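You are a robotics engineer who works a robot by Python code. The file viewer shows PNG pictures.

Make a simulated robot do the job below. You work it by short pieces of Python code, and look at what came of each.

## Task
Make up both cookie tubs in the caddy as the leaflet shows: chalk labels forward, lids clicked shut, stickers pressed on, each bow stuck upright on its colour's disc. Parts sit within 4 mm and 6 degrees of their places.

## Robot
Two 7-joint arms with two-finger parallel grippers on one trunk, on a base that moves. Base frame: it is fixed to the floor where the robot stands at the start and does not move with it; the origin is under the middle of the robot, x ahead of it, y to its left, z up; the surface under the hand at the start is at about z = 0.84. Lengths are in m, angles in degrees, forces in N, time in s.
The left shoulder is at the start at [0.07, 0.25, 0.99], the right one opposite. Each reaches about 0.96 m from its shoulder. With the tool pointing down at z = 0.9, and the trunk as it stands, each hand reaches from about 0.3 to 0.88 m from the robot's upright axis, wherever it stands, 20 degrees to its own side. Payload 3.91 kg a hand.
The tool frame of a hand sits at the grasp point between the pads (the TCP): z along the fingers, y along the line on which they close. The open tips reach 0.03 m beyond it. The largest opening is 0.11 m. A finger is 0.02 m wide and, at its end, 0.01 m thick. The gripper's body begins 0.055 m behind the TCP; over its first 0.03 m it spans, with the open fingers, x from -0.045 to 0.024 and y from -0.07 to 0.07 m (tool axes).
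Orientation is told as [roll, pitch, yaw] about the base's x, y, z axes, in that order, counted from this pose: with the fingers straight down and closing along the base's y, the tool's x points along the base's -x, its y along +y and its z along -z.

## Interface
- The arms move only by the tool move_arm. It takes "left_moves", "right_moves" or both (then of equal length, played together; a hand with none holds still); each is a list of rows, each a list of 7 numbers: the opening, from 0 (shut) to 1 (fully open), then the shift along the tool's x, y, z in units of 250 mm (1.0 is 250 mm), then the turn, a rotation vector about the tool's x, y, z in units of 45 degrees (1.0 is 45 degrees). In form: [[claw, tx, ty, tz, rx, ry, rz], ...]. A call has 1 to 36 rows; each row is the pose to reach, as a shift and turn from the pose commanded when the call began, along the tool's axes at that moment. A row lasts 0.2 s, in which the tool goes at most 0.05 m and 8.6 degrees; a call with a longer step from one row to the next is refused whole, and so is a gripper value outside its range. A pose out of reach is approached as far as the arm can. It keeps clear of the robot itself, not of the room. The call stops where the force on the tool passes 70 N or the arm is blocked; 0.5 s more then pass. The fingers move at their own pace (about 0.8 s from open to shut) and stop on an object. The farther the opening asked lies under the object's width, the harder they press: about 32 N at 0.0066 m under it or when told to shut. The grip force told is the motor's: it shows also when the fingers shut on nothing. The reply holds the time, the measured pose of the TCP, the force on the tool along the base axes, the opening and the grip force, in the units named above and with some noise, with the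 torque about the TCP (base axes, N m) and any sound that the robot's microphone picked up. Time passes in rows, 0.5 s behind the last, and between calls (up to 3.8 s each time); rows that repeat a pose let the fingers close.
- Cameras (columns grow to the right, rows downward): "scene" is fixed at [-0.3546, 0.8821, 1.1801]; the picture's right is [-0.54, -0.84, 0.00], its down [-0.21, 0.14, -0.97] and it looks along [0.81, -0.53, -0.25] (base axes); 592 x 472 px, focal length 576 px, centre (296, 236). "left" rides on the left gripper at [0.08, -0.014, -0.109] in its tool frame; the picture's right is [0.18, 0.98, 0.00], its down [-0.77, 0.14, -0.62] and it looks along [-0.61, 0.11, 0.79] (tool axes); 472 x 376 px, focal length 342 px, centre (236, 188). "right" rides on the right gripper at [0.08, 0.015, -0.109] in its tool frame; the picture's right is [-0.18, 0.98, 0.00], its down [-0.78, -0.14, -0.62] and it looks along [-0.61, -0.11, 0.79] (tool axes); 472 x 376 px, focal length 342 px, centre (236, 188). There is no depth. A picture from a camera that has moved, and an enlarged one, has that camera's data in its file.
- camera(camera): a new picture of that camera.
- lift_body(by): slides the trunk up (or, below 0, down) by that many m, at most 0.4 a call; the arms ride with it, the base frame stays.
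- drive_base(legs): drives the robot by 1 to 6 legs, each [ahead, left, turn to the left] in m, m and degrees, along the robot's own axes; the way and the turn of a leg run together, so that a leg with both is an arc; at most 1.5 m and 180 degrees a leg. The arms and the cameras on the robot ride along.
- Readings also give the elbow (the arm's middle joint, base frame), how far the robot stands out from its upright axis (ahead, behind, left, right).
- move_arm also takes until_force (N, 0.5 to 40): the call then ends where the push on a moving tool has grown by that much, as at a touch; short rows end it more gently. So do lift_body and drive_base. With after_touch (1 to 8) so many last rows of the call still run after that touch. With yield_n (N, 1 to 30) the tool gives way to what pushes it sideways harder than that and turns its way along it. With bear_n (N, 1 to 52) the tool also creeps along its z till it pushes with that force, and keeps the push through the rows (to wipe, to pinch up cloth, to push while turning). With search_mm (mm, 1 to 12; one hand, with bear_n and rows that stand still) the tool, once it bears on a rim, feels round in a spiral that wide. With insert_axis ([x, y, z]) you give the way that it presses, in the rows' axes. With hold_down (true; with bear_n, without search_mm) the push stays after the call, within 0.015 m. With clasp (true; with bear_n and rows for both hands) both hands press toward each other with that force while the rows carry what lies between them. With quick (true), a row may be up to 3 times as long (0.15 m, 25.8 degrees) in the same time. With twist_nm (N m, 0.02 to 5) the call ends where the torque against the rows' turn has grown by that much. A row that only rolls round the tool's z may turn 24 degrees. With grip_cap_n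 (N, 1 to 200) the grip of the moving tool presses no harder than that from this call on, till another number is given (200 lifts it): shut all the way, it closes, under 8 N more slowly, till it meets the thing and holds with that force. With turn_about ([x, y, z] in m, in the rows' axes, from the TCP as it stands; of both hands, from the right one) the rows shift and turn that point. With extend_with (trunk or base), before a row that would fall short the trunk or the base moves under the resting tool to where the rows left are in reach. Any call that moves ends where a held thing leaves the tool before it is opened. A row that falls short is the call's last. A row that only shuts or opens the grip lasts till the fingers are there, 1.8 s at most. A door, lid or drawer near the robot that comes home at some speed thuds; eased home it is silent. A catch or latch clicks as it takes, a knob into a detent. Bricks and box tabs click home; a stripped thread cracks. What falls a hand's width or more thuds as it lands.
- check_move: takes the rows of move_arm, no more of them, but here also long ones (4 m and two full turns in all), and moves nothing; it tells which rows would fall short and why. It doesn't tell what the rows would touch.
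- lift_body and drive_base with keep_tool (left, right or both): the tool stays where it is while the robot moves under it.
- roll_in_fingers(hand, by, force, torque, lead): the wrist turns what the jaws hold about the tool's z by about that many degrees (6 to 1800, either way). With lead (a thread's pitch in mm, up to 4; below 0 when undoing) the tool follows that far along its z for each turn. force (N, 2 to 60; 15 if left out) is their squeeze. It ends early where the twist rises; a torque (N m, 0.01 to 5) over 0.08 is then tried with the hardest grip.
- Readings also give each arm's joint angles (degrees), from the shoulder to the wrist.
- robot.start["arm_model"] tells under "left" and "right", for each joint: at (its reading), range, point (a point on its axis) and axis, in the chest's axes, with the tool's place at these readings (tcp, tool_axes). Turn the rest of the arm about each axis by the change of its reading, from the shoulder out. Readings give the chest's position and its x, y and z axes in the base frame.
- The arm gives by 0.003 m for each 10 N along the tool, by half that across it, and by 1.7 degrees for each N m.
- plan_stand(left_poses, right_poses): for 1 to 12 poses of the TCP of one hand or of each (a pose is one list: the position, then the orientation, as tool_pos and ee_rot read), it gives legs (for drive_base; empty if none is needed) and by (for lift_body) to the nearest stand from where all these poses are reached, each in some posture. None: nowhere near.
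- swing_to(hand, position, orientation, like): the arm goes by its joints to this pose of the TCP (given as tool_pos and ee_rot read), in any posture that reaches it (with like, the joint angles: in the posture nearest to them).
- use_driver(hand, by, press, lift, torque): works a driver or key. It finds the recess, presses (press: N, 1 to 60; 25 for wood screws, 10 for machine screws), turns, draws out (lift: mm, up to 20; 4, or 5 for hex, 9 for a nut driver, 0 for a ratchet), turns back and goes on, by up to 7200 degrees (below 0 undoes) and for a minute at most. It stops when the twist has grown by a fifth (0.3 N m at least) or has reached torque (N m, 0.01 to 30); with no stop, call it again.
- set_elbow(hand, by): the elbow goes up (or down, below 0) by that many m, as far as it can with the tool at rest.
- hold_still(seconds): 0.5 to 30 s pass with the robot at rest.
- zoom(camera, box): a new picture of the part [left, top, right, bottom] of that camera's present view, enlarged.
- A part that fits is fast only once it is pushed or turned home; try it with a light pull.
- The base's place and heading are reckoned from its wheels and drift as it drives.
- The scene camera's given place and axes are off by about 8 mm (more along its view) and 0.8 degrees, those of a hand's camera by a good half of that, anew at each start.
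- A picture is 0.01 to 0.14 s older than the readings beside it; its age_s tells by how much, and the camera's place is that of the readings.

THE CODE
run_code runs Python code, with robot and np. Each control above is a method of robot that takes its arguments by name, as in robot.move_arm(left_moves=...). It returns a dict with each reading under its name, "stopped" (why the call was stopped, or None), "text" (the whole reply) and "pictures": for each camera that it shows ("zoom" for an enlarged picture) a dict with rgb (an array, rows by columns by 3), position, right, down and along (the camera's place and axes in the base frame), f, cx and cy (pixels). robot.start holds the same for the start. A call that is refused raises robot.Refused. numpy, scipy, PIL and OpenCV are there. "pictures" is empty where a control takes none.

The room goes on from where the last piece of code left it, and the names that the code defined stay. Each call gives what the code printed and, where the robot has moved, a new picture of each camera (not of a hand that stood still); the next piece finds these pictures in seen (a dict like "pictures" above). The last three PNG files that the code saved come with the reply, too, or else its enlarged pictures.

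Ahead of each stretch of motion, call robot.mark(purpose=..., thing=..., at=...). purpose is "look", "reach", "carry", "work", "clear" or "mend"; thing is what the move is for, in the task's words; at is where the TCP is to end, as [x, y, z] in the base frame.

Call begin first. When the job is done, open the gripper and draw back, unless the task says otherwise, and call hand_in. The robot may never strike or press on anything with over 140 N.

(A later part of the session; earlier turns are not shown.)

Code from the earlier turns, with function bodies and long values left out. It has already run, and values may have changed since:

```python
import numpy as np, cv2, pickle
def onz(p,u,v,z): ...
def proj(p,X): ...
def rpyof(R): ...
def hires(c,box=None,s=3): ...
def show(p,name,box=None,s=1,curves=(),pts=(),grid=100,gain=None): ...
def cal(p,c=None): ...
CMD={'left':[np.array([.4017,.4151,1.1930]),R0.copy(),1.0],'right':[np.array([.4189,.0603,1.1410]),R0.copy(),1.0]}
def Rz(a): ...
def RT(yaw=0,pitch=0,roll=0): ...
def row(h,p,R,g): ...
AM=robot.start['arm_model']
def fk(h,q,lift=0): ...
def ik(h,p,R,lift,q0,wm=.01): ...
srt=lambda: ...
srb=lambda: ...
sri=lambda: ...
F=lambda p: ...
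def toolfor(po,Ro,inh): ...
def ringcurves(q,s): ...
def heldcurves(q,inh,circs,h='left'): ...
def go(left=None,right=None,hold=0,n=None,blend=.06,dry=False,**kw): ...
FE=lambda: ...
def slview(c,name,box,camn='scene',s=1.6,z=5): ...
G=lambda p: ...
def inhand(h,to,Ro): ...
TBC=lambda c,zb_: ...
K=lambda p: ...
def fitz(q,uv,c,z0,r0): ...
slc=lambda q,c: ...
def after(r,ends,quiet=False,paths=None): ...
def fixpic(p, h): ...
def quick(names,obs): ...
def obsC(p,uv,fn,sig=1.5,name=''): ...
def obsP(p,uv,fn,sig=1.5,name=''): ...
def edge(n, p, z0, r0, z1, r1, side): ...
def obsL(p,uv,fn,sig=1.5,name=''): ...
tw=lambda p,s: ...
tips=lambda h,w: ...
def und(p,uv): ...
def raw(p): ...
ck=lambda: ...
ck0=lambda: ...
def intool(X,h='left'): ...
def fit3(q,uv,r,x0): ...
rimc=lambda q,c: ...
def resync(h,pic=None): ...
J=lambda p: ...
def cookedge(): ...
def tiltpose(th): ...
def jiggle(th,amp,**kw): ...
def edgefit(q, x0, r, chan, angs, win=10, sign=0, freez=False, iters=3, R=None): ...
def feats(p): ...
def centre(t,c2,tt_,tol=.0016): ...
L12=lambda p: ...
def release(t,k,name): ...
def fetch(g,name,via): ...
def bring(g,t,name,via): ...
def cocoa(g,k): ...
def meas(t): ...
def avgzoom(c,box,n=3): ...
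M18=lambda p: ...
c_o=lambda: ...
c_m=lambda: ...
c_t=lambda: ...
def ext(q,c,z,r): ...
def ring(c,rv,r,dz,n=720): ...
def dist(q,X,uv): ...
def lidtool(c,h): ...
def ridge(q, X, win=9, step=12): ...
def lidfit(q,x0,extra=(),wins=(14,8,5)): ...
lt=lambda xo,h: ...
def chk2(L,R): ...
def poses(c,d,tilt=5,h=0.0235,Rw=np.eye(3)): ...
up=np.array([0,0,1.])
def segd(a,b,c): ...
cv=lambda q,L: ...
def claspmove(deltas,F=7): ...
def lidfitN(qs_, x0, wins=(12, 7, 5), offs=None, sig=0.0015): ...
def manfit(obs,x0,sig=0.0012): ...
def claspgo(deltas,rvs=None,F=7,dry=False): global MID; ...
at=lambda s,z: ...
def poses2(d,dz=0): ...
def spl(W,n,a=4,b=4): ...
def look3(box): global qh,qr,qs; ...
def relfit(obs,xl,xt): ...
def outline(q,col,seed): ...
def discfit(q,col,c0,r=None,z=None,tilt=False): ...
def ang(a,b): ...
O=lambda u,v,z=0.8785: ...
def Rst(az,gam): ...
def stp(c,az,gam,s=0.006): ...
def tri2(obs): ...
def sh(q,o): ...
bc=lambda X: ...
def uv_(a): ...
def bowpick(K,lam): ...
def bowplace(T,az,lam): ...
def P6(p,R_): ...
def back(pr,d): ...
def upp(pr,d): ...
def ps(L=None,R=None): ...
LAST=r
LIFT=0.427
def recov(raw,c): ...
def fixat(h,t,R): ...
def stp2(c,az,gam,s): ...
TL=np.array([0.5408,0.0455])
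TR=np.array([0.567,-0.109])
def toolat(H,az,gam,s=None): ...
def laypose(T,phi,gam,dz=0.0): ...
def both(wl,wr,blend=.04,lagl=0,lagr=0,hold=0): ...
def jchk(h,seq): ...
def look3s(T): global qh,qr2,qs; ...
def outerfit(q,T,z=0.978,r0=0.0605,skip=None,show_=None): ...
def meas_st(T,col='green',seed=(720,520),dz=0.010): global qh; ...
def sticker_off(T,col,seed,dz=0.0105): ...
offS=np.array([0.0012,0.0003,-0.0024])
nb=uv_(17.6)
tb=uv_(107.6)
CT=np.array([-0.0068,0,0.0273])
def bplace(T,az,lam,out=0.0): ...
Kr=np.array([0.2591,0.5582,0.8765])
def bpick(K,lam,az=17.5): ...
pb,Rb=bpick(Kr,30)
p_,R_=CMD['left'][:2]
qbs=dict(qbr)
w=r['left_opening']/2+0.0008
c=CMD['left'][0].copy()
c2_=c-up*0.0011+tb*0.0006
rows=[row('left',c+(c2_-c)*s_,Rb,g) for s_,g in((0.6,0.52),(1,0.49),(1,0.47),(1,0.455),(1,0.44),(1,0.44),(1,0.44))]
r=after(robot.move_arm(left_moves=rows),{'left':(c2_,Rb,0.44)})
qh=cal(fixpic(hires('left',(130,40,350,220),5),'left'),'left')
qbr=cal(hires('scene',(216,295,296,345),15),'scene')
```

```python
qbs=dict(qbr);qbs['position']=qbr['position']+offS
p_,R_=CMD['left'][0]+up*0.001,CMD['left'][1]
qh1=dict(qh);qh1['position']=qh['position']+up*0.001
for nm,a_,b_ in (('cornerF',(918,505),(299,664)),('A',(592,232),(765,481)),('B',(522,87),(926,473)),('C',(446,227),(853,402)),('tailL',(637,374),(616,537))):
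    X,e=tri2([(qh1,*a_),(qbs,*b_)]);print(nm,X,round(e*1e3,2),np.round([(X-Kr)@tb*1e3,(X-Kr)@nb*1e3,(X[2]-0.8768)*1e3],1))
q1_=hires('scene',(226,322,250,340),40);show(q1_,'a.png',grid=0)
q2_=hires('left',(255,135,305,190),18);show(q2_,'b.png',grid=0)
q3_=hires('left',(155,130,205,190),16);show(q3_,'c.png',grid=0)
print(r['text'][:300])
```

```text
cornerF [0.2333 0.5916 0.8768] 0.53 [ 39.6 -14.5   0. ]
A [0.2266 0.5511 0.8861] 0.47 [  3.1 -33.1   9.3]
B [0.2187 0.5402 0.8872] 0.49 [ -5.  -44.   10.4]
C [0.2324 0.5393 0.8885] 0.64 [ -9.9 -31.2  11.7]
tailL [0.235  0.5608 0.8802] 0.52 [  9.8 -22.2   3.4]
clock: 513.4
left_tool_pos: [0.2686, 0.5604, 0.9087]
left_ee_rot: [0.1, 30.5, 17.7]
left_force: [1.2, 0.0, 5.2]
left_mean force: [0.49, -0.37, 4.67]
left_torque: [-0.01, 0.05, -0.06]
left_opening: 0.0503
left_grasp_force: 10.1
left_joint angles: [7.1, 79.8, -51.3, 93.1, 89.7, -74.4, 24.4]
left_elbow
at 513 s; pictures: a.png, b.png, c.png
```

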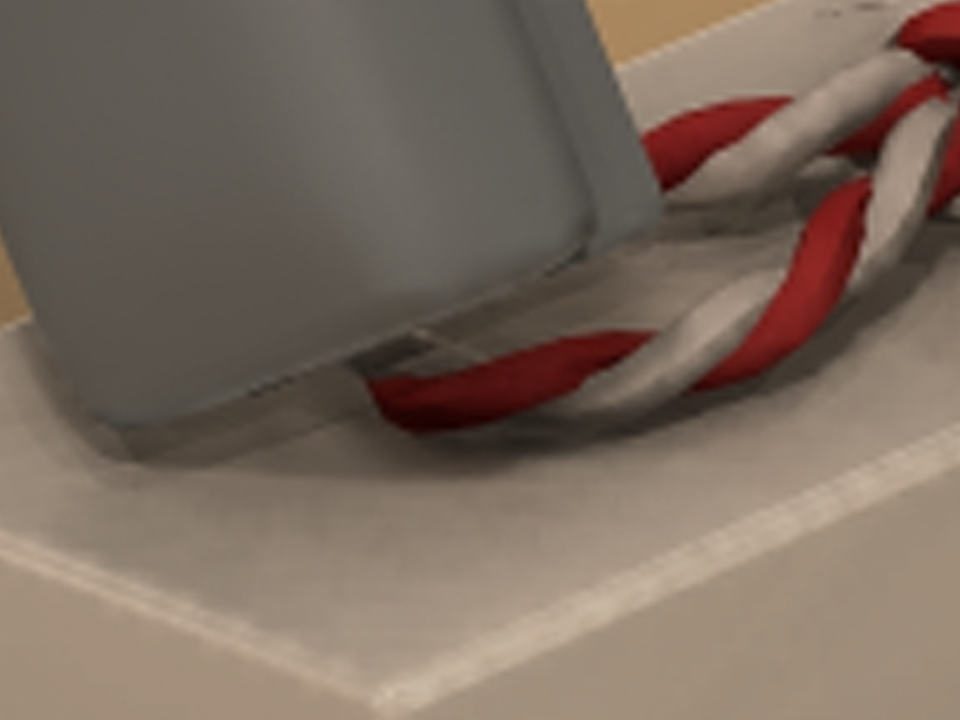

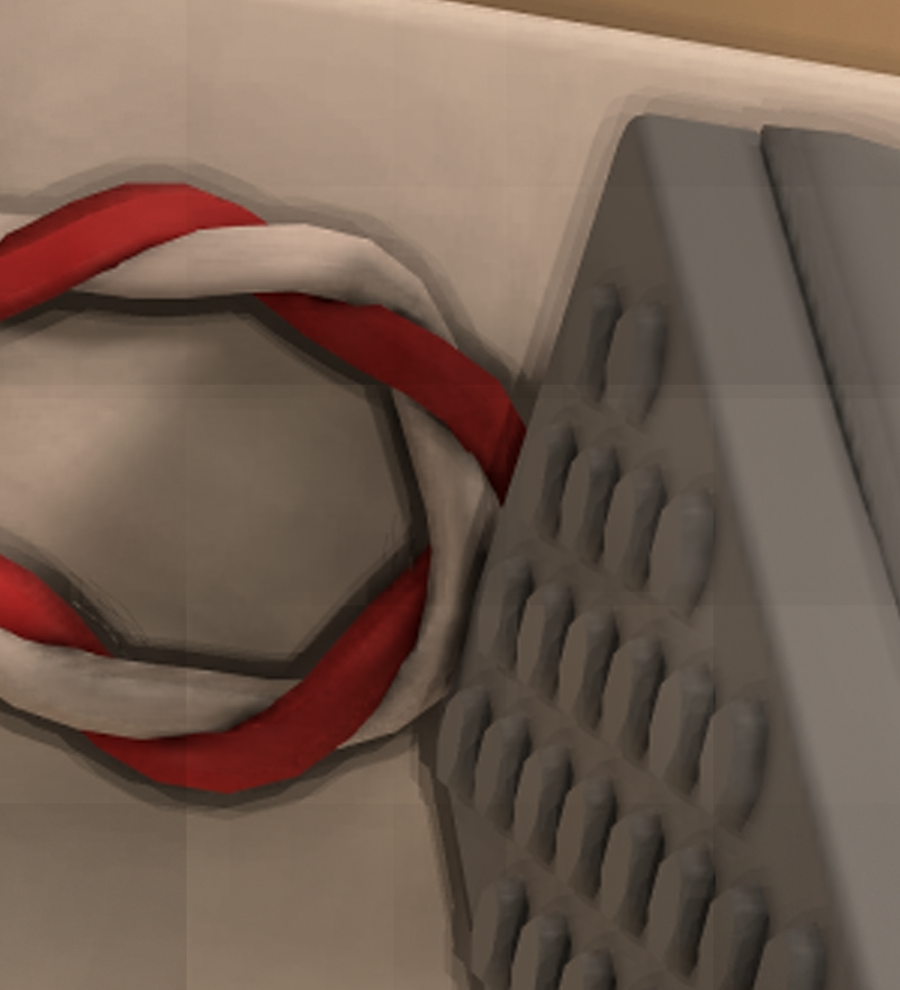

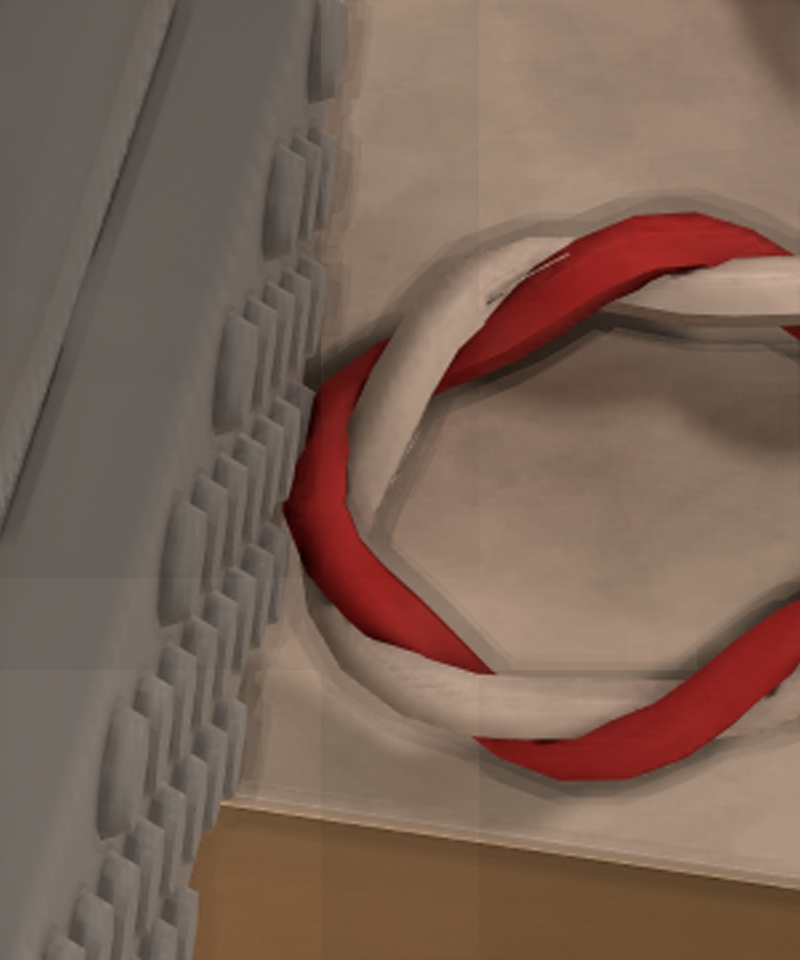

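```python
p_,R_=CMD['left'][0].copy(),CMD['left'][1].copy()
Kr=np.array([0.2583,0.5587,0.8768])
piv=Kr+tb*0.024-nb*0.001
def turned(s_):
    Q=Rz(52*s_);return piv+Q@(p_-piv)-nb*0.006*s_,Q@R_
bells0=np.array([[0.2266,0.5511,0.8861],[0.2187,0.5402,0.8872],[0.2324,0.5393,0.8885]])
kn0=Kr+tb*0.0-nb*0.002
for X in list(bells0)+[kn0]:
    Y=piv+Rz(52)@(X-piv)-nb*0.006;print(np.round([(Y-Kr)@tb*1e3,(Y-Kr)@nb*1e3],1))
q_=np.array(LAST['left_joint angles'])
for s_ in (0,0.25,0.5,0.75,1):
    q_,e,m,el=ik('left',*turned(s_),LIFT,q_);print(np.round(q_),round(e,3),round(m),np.round(el,2))
AC=piv+Rz(52)@((bells0[0]+bells0[2])/2-piv)-nb*0.006
for lam in (30,45):
    Rg=RT(17.6+60,lam);q2_,e,m,el=ik('left',AC-Rg[:,2]*0.025,Rg,LIFT,q_);print(lam,np.round(q2_),round(e,3),round(m),np.round(el,2))
ss=[0.02,0.07,0.14,0.22,0.31,0.4,0.5,0.6,0.69,0.78,0.86,0.93,0.98,1,1]
rows=[row('left',*turned(s_),0.44) for s_ in ss]
print(robot.check_move(left_moves=rows)['text'])
```

```text
[-14.2  -9.3]
[-27.6  -9.7]
[-20.6   2.1]
[ 8.4 11.3]
[ 18.  80. -64.  92.  91. -72.  24.] 0.0 43 [0.11 0.64 1.34]
[ 12.  81. -59.  89.  98. -69.  29.] 0.0 46 [0.1  0.64 1.34]
[  5.  81. -52.  87. 105. -66.  35.] 0.0 49 [0.09 0.64 1.34]
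[ -2.  83. -46.  86. 113. -62.  40.] 0.0 51 [0.08 0.64 1.35]
[ -7.  85. -45.  85. 122. -55.  44.] 0.0 42 [0.08 0.65 1.36]
30 [ -3.  88. -54.  92. 127. -46.  49.] 0.0 37 [0.08 0.65 1.38]
45 [-23.  75. -22.  79. 127. -70.  43.] 0.0 37 [0.05 0.63 1.31]
every row is in reach
at 513 s; pictures: scene
```

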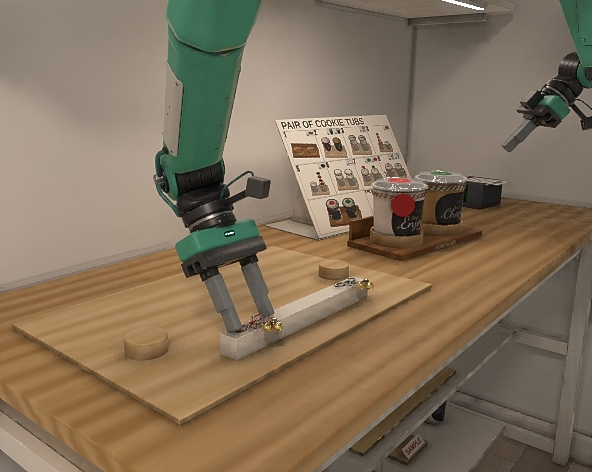

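```python
robot.mark(purpose='mend',thing='red bow',at=list(map(float,turned(1)[0])))
r=robot.move_arm(left_moves=rows,bear_n=3.5,insert_axis=[float(v) for v in R_.T@(-up)])
print(r['text'][:420]);print(r['text'][-500:])
after(r,{'left':(*turned(1),0.44)})
qh=cal(fixpic(hires('left',(130,40,350,220),5),'left'),'left');show(qh,'a.png')
qbr=cal(hires('scene',(216,295,296,345),15),'scene');show(qbr,'b.png')
```

```text
clock: 515.1
left_tool_pos: [0.2729, 0.564, 0.9095]
left_ee_rot: [0.1, 30.1, 29.9]
left_force: [0.4, -0.4, 0.6]
left_torque: [0.02, 0.02, -0.03]
left_opening: 0.0483
left_grasp_force: 0.0
left_joint angles: [5.4, 80.9, -50.2, 90.9, 96.7, -70.9, 29.9]
left_elbow: [0.091, 0.6413, 1.3368]
right_tool_pos: [0.4221, -0.1681, 1.0771]
right_ee_rot: [-0.2, -42.0, 62.2]
right_force: [-0.1, -0.1, 0.1]
right_torque: [0.03, 0.01,
 66.4, -76.3, 132.4, 53.1, -39.1, 6.5]
right_elbow: [0.195, -0.6066, 1.2873]
left joints allow a turn about the tool's z of: [200.0, -140.0]
trunk travel left (down, up): [-0.847, 0.093]
robot x, y, heading: [0.0002, -0.0024, -0.1]
stands out: [0.463, 0.29, 0.707, 0.681]
chest position: [0.0034, 0.0017, 1.4114]
chest axes: [[1.0, 0.0001, -0.0023], [-0.0001, 1.0, -0.0007], [0.0023, 0.0007, 1.0]]
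stopped in row 6 (left hand): the held thing left the tool; the commanded pose is now the measured one
left pos [0.2729 0.564  0.9095] rot [0.1, 30.1, 29.9] err mm [0. 0. 0.] [0. 0. 0.] F [0.4, -0.4, 0.6] T [0.02, 0.02, -0.03] open 0.0483 grip 0.0 q [5.4, 80.9, -50.2, 90.9, 96.7, -70.9, 29.9]
clock: 515.1 | left joints allow a turn about the tool's z of: [200.0, -140.0] | stopped in row 6 (left hand): the held thing left the tool; the commanded pose is now the measured one | stopped: stopped in row 6 (left hand): the held thing left the tool; the commanded pose is now the measured one
at 515 s; pictures: scene, left, a.png, b.png
```

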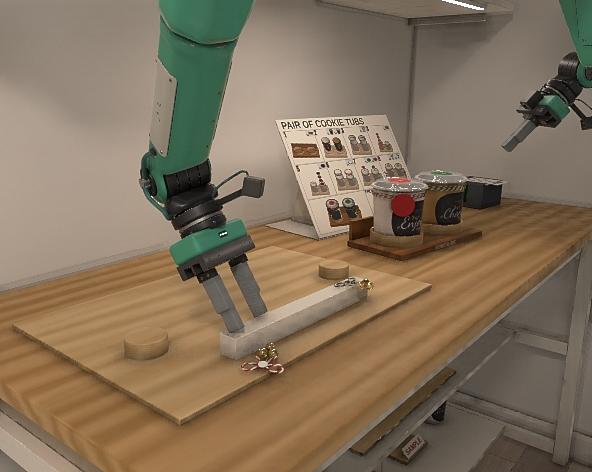

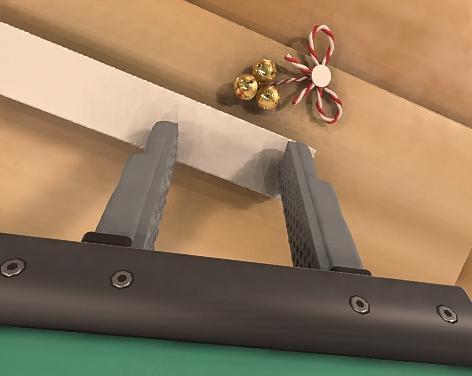

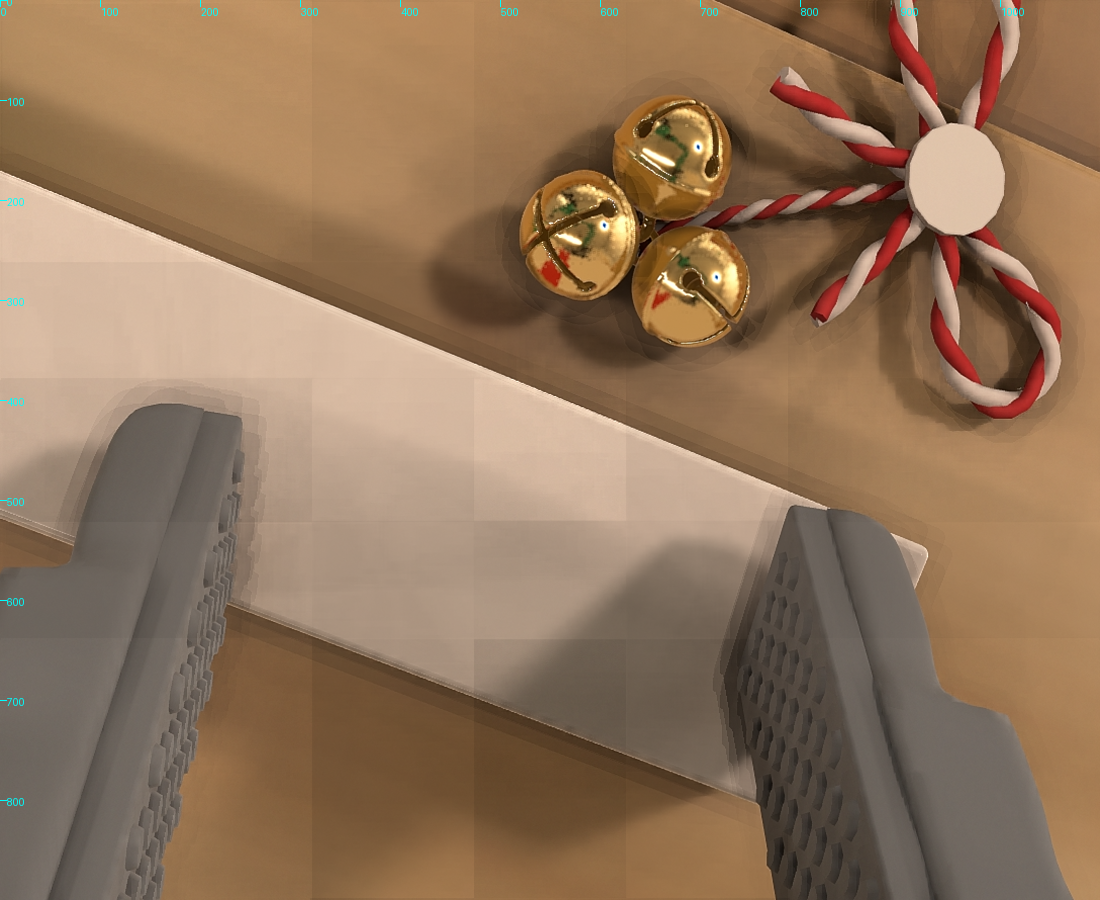

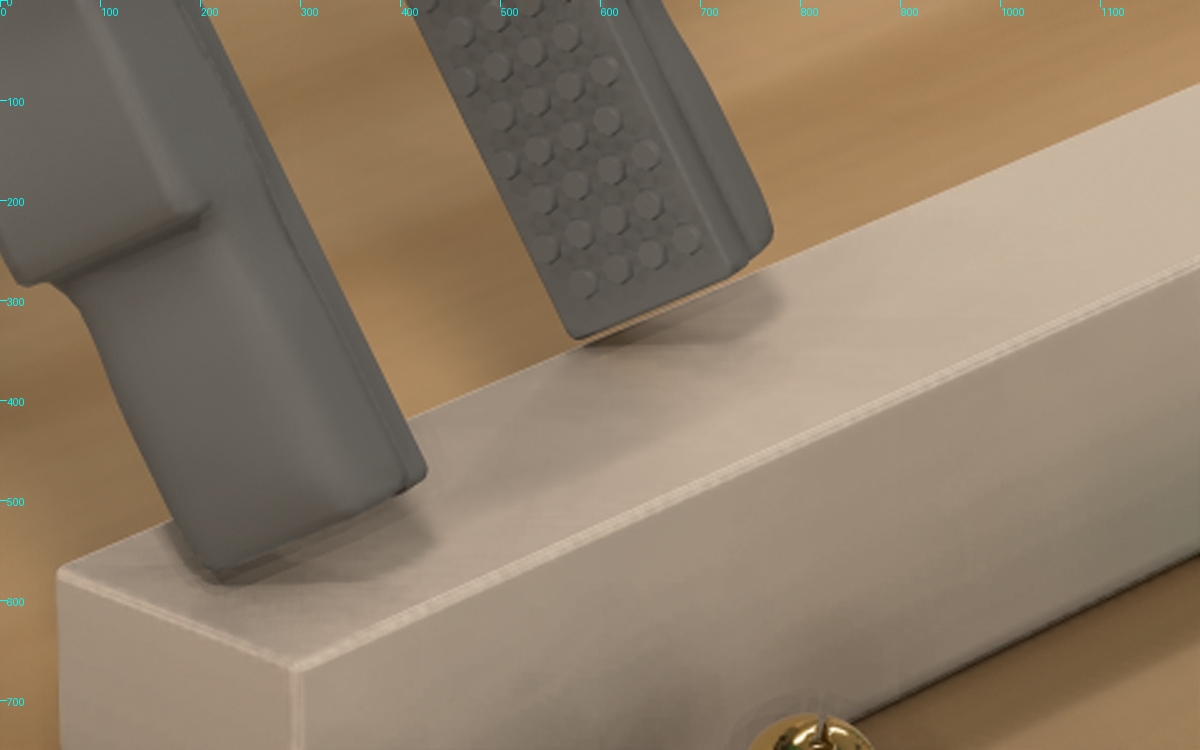

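```python
qh=cal(fixpic(hires('left',(215,10,365,140),7),'left'),'left');show(qh,'a.png')
qbr=cal(hires('scene',(232,335,292,380),18),'scene');show(qbr,'b.png')
CT=np.array([0,0,0.024])
def bplace(T,az,lam,out=0.0):
    R_=RT(az-180,lam-90);C=np.r_[T,0.948+0.0036]+uv_(az)*(0.058+0.004+out)
    return C-R_@CT,R_
qR=np.array([42.1,-13.8,-93.7,65.8,47.0,-47.9,-6.2])
for lam in (30,45,60,75,85):
    for nm,x in (('red',bplace(TL,148,lam)),('green',bplace(TR,231,lam))):
        q_,e,m,el=ik('right',x[0],x[1],LIFT,qR if nm=='red' else np.array(LAST['right_joint angles']));print(lam,nm,np.round(x[0],3),np.round(q_),round(e,3),round(m),np.round(el,2))
print(AM['right']['range'])
```

```text
30 red [0.471 0.089 0.964] [ 10. -13. -59.  80. -58. -95.  86.] 0.0 10 [ 0.15 -0.14  1.04]
30 green [ 0.515 -0.173  0.964] [ 22.  53. -62. 106.  50. -13.  -5.] 0.0 38 [ 0.18 -0.56  1.18]
45 red [0.474 0.087 0.969] [  13.  -12.  -58.   86.  -40. -100.   82.] 0.0 11 [ 0.17 -0.15  1.04]
45 green [ 0.517 -0.17   0.969] [ 27.  51. -61. 109.  47. -35.   2.] 0.0 35 [ 0.2  -0.55  1.18]
60 red [0.478 0.085 0.972] [  57.   -0.  -99.   89.   33. -100.  126.] 0.0 15 [ 0.41 -0.23  1.2 ]
60 green [ 0.52  -0.167  0.972] [ 35.  48. -66. 109.  48. -54.   6.] 0.0 35 [ 0.24 -0.53  1.19]
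75 red [0.483 0.082 0.975] [ 61.   4. -97.  89.  48. -90. 123.] 0.0 25 [ 0.42 -0.26  1.22]
75 green [ 0.524 -0.162  0.975] [ 49.  43. -78. 106.  55. -67.  11.] 0.0 38 [ 0.3  -0.51  1.22]
85 red [0.486 0.079 0.976] [ 62.   6. -95.  88.  58. -84. 118.] 0.0 29 [ 0.42 -0.27  1.23]
85 green [ 0.527 -0.159  0.976] [ 58.  39. -87. 102.  61. -74.  14.] 0.0 41 [ 0.35 -0.49  1.25]
[[-66.0, 170.0], [-23.0, 147.0], [-147.0, 147.0], [2.0, 144.0], [-164.0, 164.0], [-115.0, 115.0], [-172.0, 172.0]]
at 515 s; pictures: a.png, b.png
```

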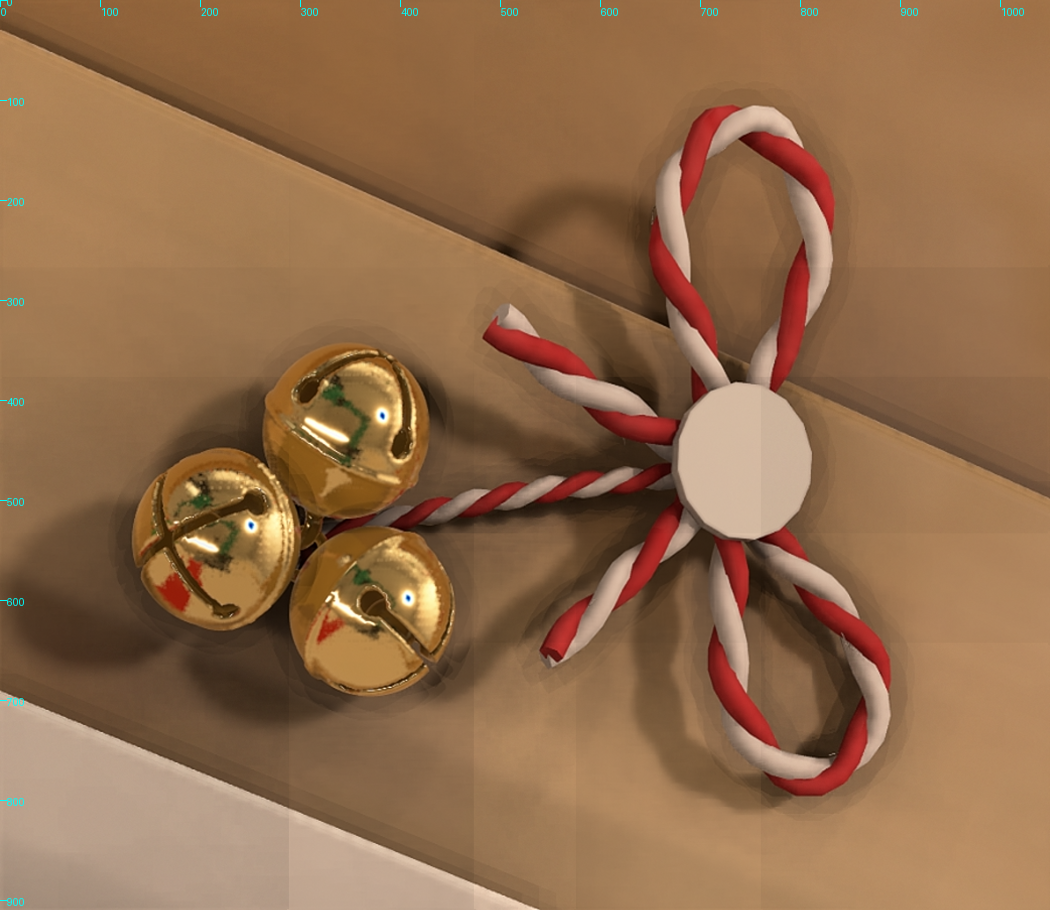

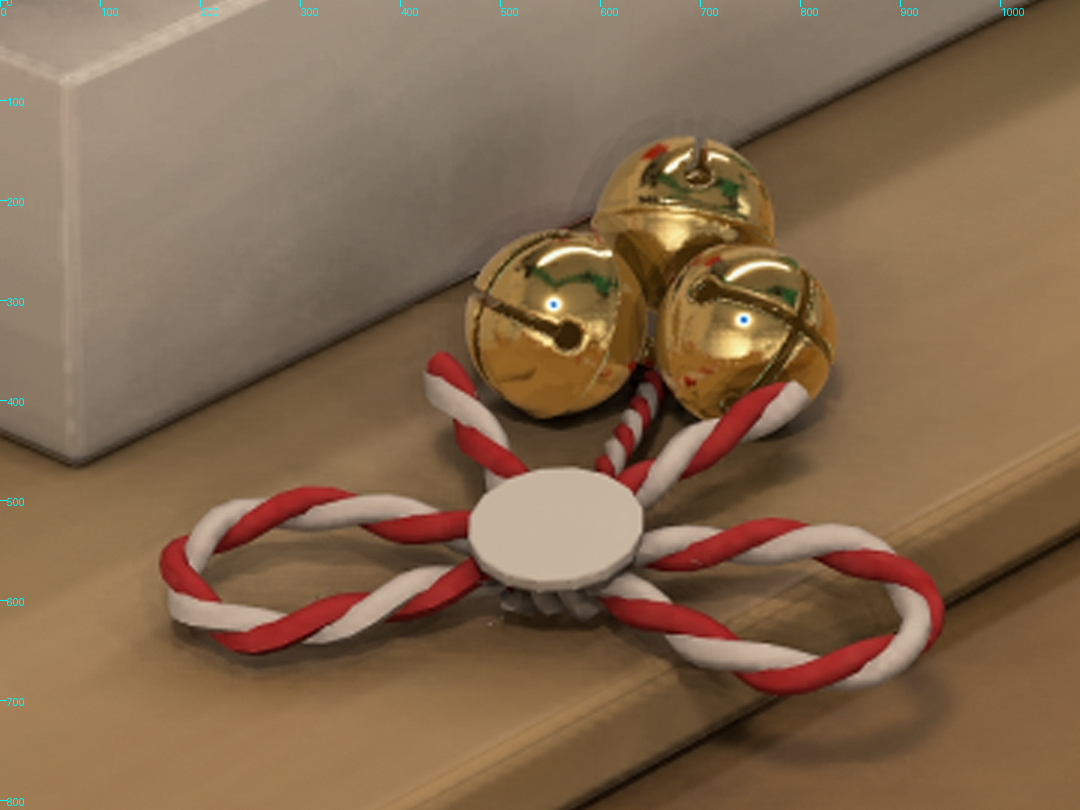

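```python
qbs=dict(qbr);qbs['position']=qbr['position']+offS
ob={'pad':((742,461),(556,525)),'b1':((372,611),(556,324)),'b2':((346,430),(746,337)),'B':((217,539),(683,226)),'t1':((550,656),(439,366)),'t2':((497,322),(797,392)),'e1':((808,794),(162,580)),'e2':((745,106),(941,608))}
XB={}
for k,(a_,b_) in ob.items():
    X,e=tri2([(qh,*a_),(qbs,*b_)]);XB[k]=X;print(k,X,round(e*1e3,2),np.round([(X-Kr)@tb*1e3,(X-Kr)@nb*1e3,(X[2]-0.849)*1e3],1))
# bow model, (u,t,h) in m
BM={'pad':[0,0,0],'A':[-0.0298,0.0067,0.0073],'C':[-0.0298,-0.0066,0.0073],'B':[-0.0418,0.0001,0.0073],'eL':[0.0036,0.0264,0.004],'eR':[0.0036,-0.0264,0.004]}
BM={k:np.array(v,float) for k,v in BM.items()}
def kab(M,X):
    M=np.array(M);X=np.array(X);m,x=M.mean(0),X.mean(0);U,S,Vt=np.linalg.svd((X-x).T@(M-m));Rm=U@np.diag([1,1,np.linalg.det(U@Vt)])@Vt
    return x-Rm@m,Rm,np.linalg.norm((M-m)@Rm.T+x-X,axis=1)
for names in (['pad','A','C','B','eL','eR'],['pad','C','A','B','eR','eL']):
    o_,Rm,e=kab([BM[k] for k in names],[XB[k] for k in('pad','b1','b2','B','e1','e2')]);print(names,o_,np.round(e*1e3,1));print(Rm,np.degrees(np.arctan2(Rm[1,0],Rm[0,0])))
    if Rm[2,2]<0 and e.max()<0.003: BO,BR=o_,Rm
print(tri2([(qh,0,692),(qbs,0,0)]) if False else '')
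```

```text
pad [0.197  0.5728 0.8538] 0.65 [ 32.  -54.2   4.8]
b1 [0.2241 0.5574 0.8533] 0.63 [  9.1 -32.9   4.3]
b2 [0.215  0.5473 0.8535] 0.66 [  2.2 -44.7   4.5]
B [0.2282 0.5447 0.8559] 0.68 [ -4.2 -33.    6.9]
t1 [0.2184 0.5701 0.8557] 0.49 [ 22.9 -34.6   6.7]
t2 [0.2021 0.5511 0.8558] 0.52 [  9.7 -55.9   6.8]
e1 [0.2118 0.5949 0.8492] 0.7 [ 48.6 -33.4   0.2]
e2 [0.1761 0.5557 0.8523] 0.29 [ 22.  -79.3   3.3]
['pad', 'A', 'C', 'B', 'eL', 'eR'] [0.1966 0.5732 0.8549] [1.2 0.4 0.5 0.2 0.7 0.9]
[[-0.7338  0.6712  0.105 ]
 [ 0.652   0.7392 -0.1687]
 [-0.1909 -0.0554 -0.9801]] 138.3808560984606
['pad', 'C', 'A', 'B', 'eR', 'eL'] [0.1968 0.5726 0.8486] [5.2 1.2 1.7 1.7 2.1 2.1]
[[-0.7398 -0.6695  0.0666]
 [ 0.6716 -0.7407  0.0146]
 [ 0.0396  0.0555  0.9977]] 137.76655730806718
at 515 s; pictures: none, as the robot has not moved
```

```python
BO=np.array([0.1968,0.5730,0.8543])
_,BR,_=kab([BM[k] for k in ['pad','A','C','B','eL','eR']],[XB[k] for k in('pad','b1','b2','B','e1','e2')])
BM['tL']=BR.T@(XB['t1']-BO);BM['tR']=BR.T@(XB['t2']-BO);print(BM['tL'],BM['tR'])
gB=XB['B']-tb*0.0063;gT=XB['t1']+tb*0.0012
gC=(gB+gT)/2;print('grip centre',gC,'span',(gT-gB)@tb,'skew n',(gT-gB)@nb,'z',(gT-gB)[2])
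RLp=RT(17.6,-15)
CL=np.array([0.0035,0,0.0255])
pLp=gC-RLp@CL
for sx in (1,-1):
    X=pLp+RLp@np.array([sx*0.01,0,0.030]);print('corner n,h',(X-Kr)@nb,X[2]-0.847)
# bow in the left tool
def inL(pL,RL): return RL.T@(BO-pL),RL.T@BR
oL,BL=inL(pLp,RLp)
CR=np.array([-0.002,0,0.0235])
def Rrel(lam):
    l=np.radians(lam);z=np.array([-np.sin(l),0,-np.cos(l)]);y=np.array([0,1.,0]);return np.c_[np.cross(y,z),y,z]
def rgrip(o,B,lam):
    R_=B@Rrel(lam);return o+B@np.array([0.0036,0,0.004])-R_@CR,R_
def handover(C,yaw,pit,lam):
    RR=RT(yaw,pit);B=RR@Rrel(lam).T;o=C-B@np.array([0.0036,0,0.004]);RL=B@BL.T
    return (o-RL@oL,RL),(C-RR@CR,RR),(o,B)
def discbow(T,az,out=0.0,r=0.058,z=0.948):
    B=np.c_[up,uv_(az-90),uv_(az)];return np.r_[T,z]+uv_(az)*(r+out),B
print(np.linalg.det(discbow(TL,148)[1]),rpyof(rgrip(*discbow(TL,148),60)[1]))
qL0=np.array(LAST['left_joint angles']);qR0=np.array(LAST['right_joint angles'])
for lam in (50,60):
  for yaw in (60,75,90):
    for pit in (-50,-65):
        L,Rr,_=handover(np.array([0.40,0.12,1.06]),yaw,pit,lam)
        a=ik('left',*L,LIFT,qL0);b=ik('right',*Rr,LIFT,qR0)
        print(lam,yaw,pit,'L z',np.round(L[1][:,2],2),'x',np.round(L[1][:,0],2),np.round(a[0]),round(a[1],3),round(a[2]),'| R',np.round(b[0]),round(b[1],3),round(b[2]))
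```

```text
[-0.018   0.0123  0.0014] [-0.0185 -0.0128  0.0028]
grip centre [0.2241 0.555  0.8558] span 0.034645438976202085 skew n -0.0016358993482305496 z -0.000189029861812684
corner n,h -0.03888587539790952 0.002803182581271324
corner n,h -0.019567358872128144 0.007979563483321739
1.0 [  0. -30. -32.]
50 60 -50 L z [-0.72 -0.69 -0.11] x [ 0.56 -0.67  0.49] [ 41.  41. -71.  82. 138. -92. 130.] 0.0 23 | R [ 31.  21. -74. 123.  17. -63.  27.] 0.0 21
50 60 -65 L z [-0.69 -0.63 -0.36] x [ 0.5  -0.77  0.4 ] [ 50.  45. -80.  90. 131. -84. 138.] 0.0 31 | R [ 19.  24. -67. 122.   8. -43.  21.] 0.0 22
50 75 -50 L z [-0.51 -0.85 -0.11] x [ 0.72 -0.5   0.49] [ 27.  44. -56.  90. 134. -82. 136.] 0.0 30 | R [ 40.  25. -77. 120.  35. -52.  13.] 0.0 24
50 75 -65 L z [-0.5  -0.79 -0.36] x [ 0.68 -0.61  0.4 ] [ 40.  51. -70.  98. 130. -72. 144.] 0.0 28 | R [ 26.  27. -68. 119.  37. -36.  -2.] 0.0 25
50 90 -50 L z [-0.28 -0.95 -0.11] x [ 0.82 -0.3   0.49] [ 13.  46. -42.  98. 130. -70. 140.] 0.0 32 | R [ 40.  24. -72. 115.  57. -53. -14.] 0.0 29
50 90 -65 L z [-0.28 -0.89 -0.36] x [ 0.82 -0.41  0.4 ] [ 31.  57. -64. 105. 129. -57. 148.] 0.0 24 | R [ 35.  29. -72. 113.  69. -35. -29.] 0.0 31
60 60 -50 L z [-0.7  -0.66 -0.28] x [ 0.52 -0.74  0.43] [ 46.  44. -77.  88. 133. -86. 135.] 0.0 29 | R [ 31.  21. -74. 123.  17. -63.  27.] 0.0 21
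60 60 -65 L z [-0.65 -0.57 -0.51] x [ 0.47 -0.82  0.32] [ 57.  47. -86.  95. 126. -79. 144.] 0.0 28 | R [ 19.  24. -67. 122.   8. -43.  21.] 0.0 22
60 75 -50 L z [-0.51 -0.82 -0.28] x [ 0.69 -0.58  0.43] [ 35.  49. -65.  95. 131. -75. 141.] 0.0 31 | R [ 40.  25. -77. 120.  35. -52.  13.] 0.0 24
60 75 -65 L z [-0.48 -0.72 -0.51] x [ 0.67 -0.67  0.32] [ 51.  54. -82. 102. 126. -66. 151.] 0.0 21 | R [ 26.  27. -68. 119.  37. -36.  -2.] 0.0 25
60 90 -50 L z [-0.28 -0.92 -0.28] x [ 0.82 -0.38  0.43] [ 23.  53. -55. 103. 130. -62. 145.] 0.0 27 | R [ 40.  24. -72. 115.  57. -53. -14.] 0.0 29
60 90 -65 L z [-0.28 -0.82 -0.51] x [ 0.82 -0.48  0.32] [ 49.  60. -84. 110. 127. -50. 156.] 0.0 16 | R [ 35.  29. -72. 113.  69. -35. -29.] 0.0 31
at 515 s; pictures: none, as the robot has not moved
```

```python
def holdpose(T,yaw,pit,roll=0,dz=0.0):
    R_=RT(yaw,pit,roll)
    low=min((R_@np.array([sx*0.0096,sy*0.0105,0.030]))[2] for sx in(1,-1) for sy in(1,-1))
    tipc=R_[:,2]*0.030;return np.r_[T[0]-tipc[0],T[1]-tipc[1],0.9895-low+dz],R_
def cm(L,R):
    return robot.check_move(left_moves=[row('left',p,Rm,0.3) for p,Rm in L],right_moves=[row('right',p,Rm,0.5) for p,Rm in R])['text']
for lam in (45,60):
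    Rp=rgrip(*discbow(TL,148),lam);Rp0=rgrip(*discbow(TL,148,0.03),lam)
    qr_,e,m,el=ik('right',*Rp,LIFT,np.array([57,0,-99,89,33,-100,126.]));print('lam',lam,np.round(qr_),round(m),np.round(el,2),np.round(fk('right',qr_,LIFT)[2][5],3))
    for hy,hp in ((-120,-35),(-100,-35),(-140,-35),(-120,-20),(-90,-45)):
        H=holdpose(TL,hy,hp)
        ql_,e,m,el=ik('left',*H,LIFT,np.array([45,18,-62,95,48,-101,-18.]))
        t=cm([(np.array([0.40,0.45,1.08]),RT(-60,-20)),(np.array([0.5,0.3,1.08]),H[1]),(H[0]+up*0.04,H[1]),H],[(np.array([0.40,0.0,1.08]),RT(30,-30)),(Rp0[0]+up*0.06,Rp0[1]),Rp0,Rp])
        print('  ',hy,hp,np.round(ql_),round(e,3),round(m),np.round(el,2),np.round(fk('left',ql_,LIFT)[2][5],3),t[:170])
```

```text
lam 45 [  44.   -3.  -92.   86.    4. -111.  116.] 4 [ 0.35 -0.21  1.13] [0.359 0.159 1.101]
   -120 -35 [ 56.  31. -76.  86.  96. -72. -75.] 0.0 43 [0.37 0.44 1.23] [0.604 0.155 1.175] every row is in reach
   -100 -35 [ 49.  34. -69.  94.  84. -65. -53.] 0.0 50 [0.33 0.46 1.2 ] [0.563 0.17  1.175] every row is in reach
   -140 -35 [ 63.  25. -83.  77. 103. -80. -94.] 0.0 35 [0.4  0.4  1.25] [0.637 0.127 1.175] every row is in reach
   -120 -20 [ 63.  29. -85.  91.  84. -72. -62.] 0.0 43 [0.39 0.43 1.26] [0.578 0.111 1.199] every row is in reach
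   -90 -45 [ 37.  35. -56.  97.  82. -60. -51.] 0.0 47 [0.28 0.47 1.16] [0.541 0.201 1.152] every row is in reach
lam 60 [  57.   -0.  -99.   89.   33. -100.  126.] 15 [ 0.4  -0.23  1.2 ] [0.396 0.136 1.135]
   -120 -35 [ 56.  31. -76.  86.  96. -72. -75.] 0.0 43 [0.37 0.44 1.23] [0.604 0.155 1.175] every row is in reach
   -100 -35 [ 49.  34. -69.  94.  84. -65. -53.] 0.0 50 [0.33 0.46 1.2 ] [0.563 0.17  1.175] every row is in reach
   -140 -35 [ 63.  25. -83.  77. 103. -80. -94.] 0.0 35 [0.4  0.4  1.25] [0.637 0.127 1.175] every row is in reach
   -120 -20 [ 63.  29. -85.  91.  84. -72. -62.] 0.0 43 [0.39 0.43 1.26] [0.578 0.111 1.199] every row is in reach
   -90 -45 [ 37.  35. -56.  97.  82. -60. -51.] 0.0 47 [0.28 0.47 1.16] [0.541 0.201 1.152] every row is in reach
at 515 s; pictures: scene
```

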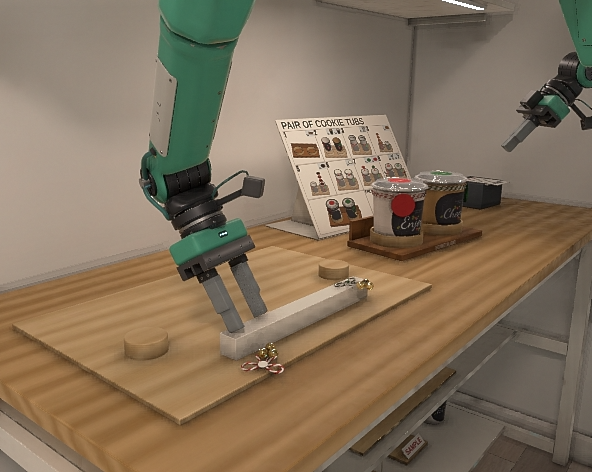

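```python
loopL=np.array([[-0.0005,0.005],[-0.002,0.010],[-0.0035,0.0145],[-0.0035,0.019],[-0.0015,0.023],[0.0036,0.025],[0.008,0.023],[0.0098,0.018],[0.008,0.012],[0.003,0.005]])
loop3=np.c_[loopL,np.full(len(loopL),0.004)]
LW=np.array([BO+BR@x for x in loop3])
for X in LW: print(np.round([(X-Kr)@tb*1e3,(X-Kr)@nb*1e3,(X[2]-0.847)*1e3],1))
for nm,a_,b_ in (('s1',(728,660),(320,502)),('s2',(745,740),(232,515))):
    X,e=tri2([(qh,*a_),(qbs,*b_)]);print(nm,round(e*1e3,2),np.round([(X-Kr)@tb*1e3,(X-Kr)@nb*1e3,(X[2]-0.847)*1e3],1))
for k in ('B','b1','b2','t1'):
    X=XB[k];print(k,np.round([(X-Kr)@tb*1e3,(X-Kr)@nb*1e3,(X[2]-0.847)*1e3],1))
for uv in ((0,692),(540,909)):
    X=onz(qh,*uv,0.8768);print('bar edge',np.round([(X-Kr)@tb*1e3,(X-Kr)@nb*1e3],1))
for uv in ((0,28),(1049,497)):
    X=onz(qh,*uv,0.847);print('board edge',np.round([(X-Kr)@tb*1e3,(X-Kr)@nb*1e3],1))
show(qh,'a.png',pts=proj(qh,LW))
```

```text
[ 33.5 -49.5   3.2]
[ 34.8 -44.5   3.2]
[ 35.8 -39.8   3.2]
[ 38.  -35.9   3. ]
[ 41.7 -33.5   2.4]
[ 47.  -34.3   1.3]
[ 49.7 -38.3   0.6]
[ 48.8 -43.5   0.5]
[ 44.2 -47.8   1.2]
[ 36.5 -51.3   2.5]
s1 1.7 [ 37.8 -39.3   5.8]
s2 1.47 [ 41.7 -34.5   4.7]
B [ -4.2 -33.    8.9]
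b1 [  9.1 -32.9   6.3]
b2 [  2.2 -44.7   6.5]
t1 [ 22.9 -34.6   8.7]
bar edge [-16.  -14.8]
bar edge [ 24.1 -14.7]
board edge [-33.5 -64.3]
board edge [ 58.3 -63.7]
at 515 s; pictures: a.png
```

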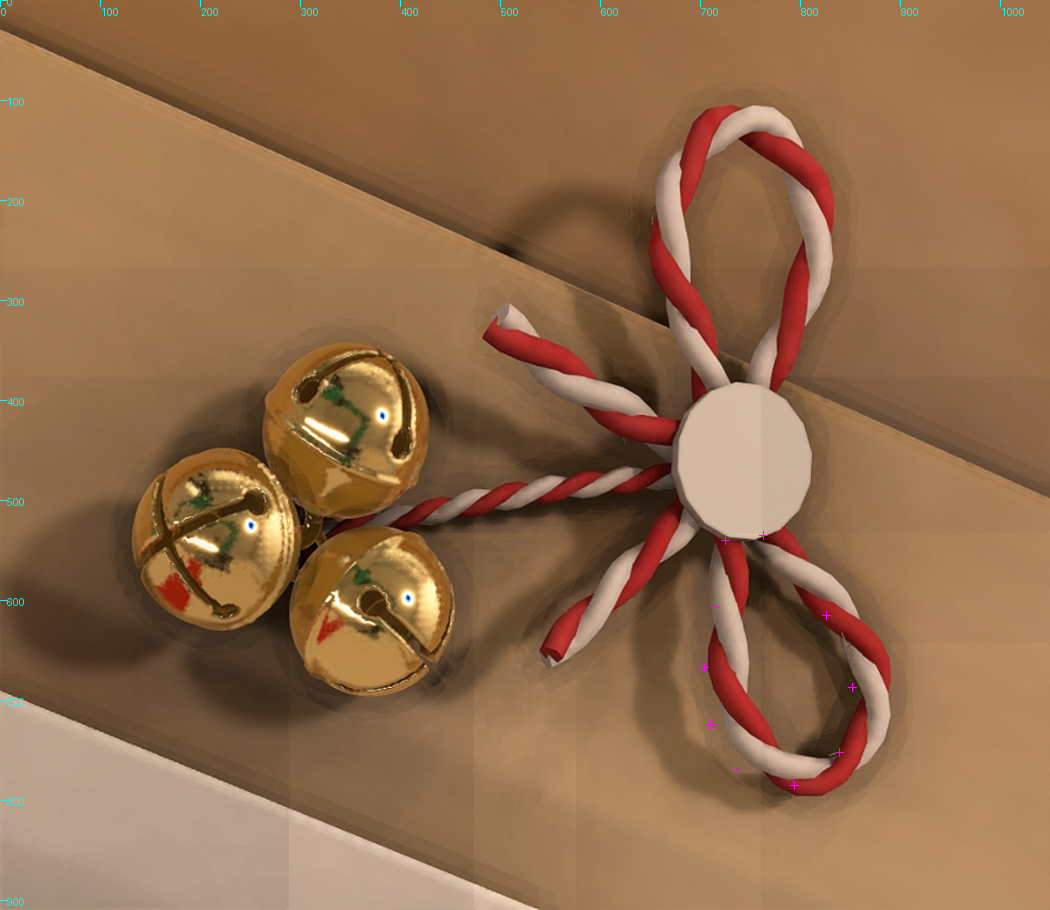

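```python
RLp=RT(17.2,-8)
def lpick(Bc,Tc,RLp):
    # Bc bell centre, Tc tail end; the front lowest corner goes 3.9 mm in front of the tail end and 4.5 mm below it
    y=RLp[:,1];mid=((Bc@y-0.0063-0.003)+(Tc@y+0.0014+0.0019))/2
    cor=Tc-nb*0.0039-up*0.0045;cor=cor+y*(mid-cor@y)
    return cor-RLp@np.array([0.0096,0,0.030])
pLp=lpick(XB['B'],XB['t1'],RLp);print(pLp)
c=CMD['left'][0].copy()
robot.mark(purpose='mend',thing='red bow',at=list(map(float,pLp)))
r=go(left=[(c+up*0.012-nb*0.006,RT(27,22),0.42,0.4),(pLp+up*0.036+nb*0.005,RT(18,-3),0.36,0.6),(pLp+up*0.014,RLp,0.36,0.3)],blend=0.006,hold=1)
qh=cal(fixpic(hires('left',(160,50,340,210),6),'left'),'left');show(qh,'a.png',pts=proj(qh,np.array(list(XB.values()))))
qbr=cal(hires('scene',(232,335,292,380),18),'scene');show(qbr,'b.png')
```

```text
[0.2247 0.5547 0.8823]
left pos [0.2241 0.5549 0.8975] rot [-0.1, -8.2, 17.6] err mm [-0.6  0.2  1.2] [-0.  -0.2  0.4] F [0.2, 0.3, 0.1] T [-0.01, -0.03, 0.01] open 0.0395 grip 0.0 q [-3.6, 94.1, -66.6, 113.1, 29.9, -24.3, 80.9]
clock: 518.0 | left joints allow a turn about the tool's z of: [300.0, -90.0] | stopped: None
at 518 s; pictures: scene, left, a.png, b.png
```

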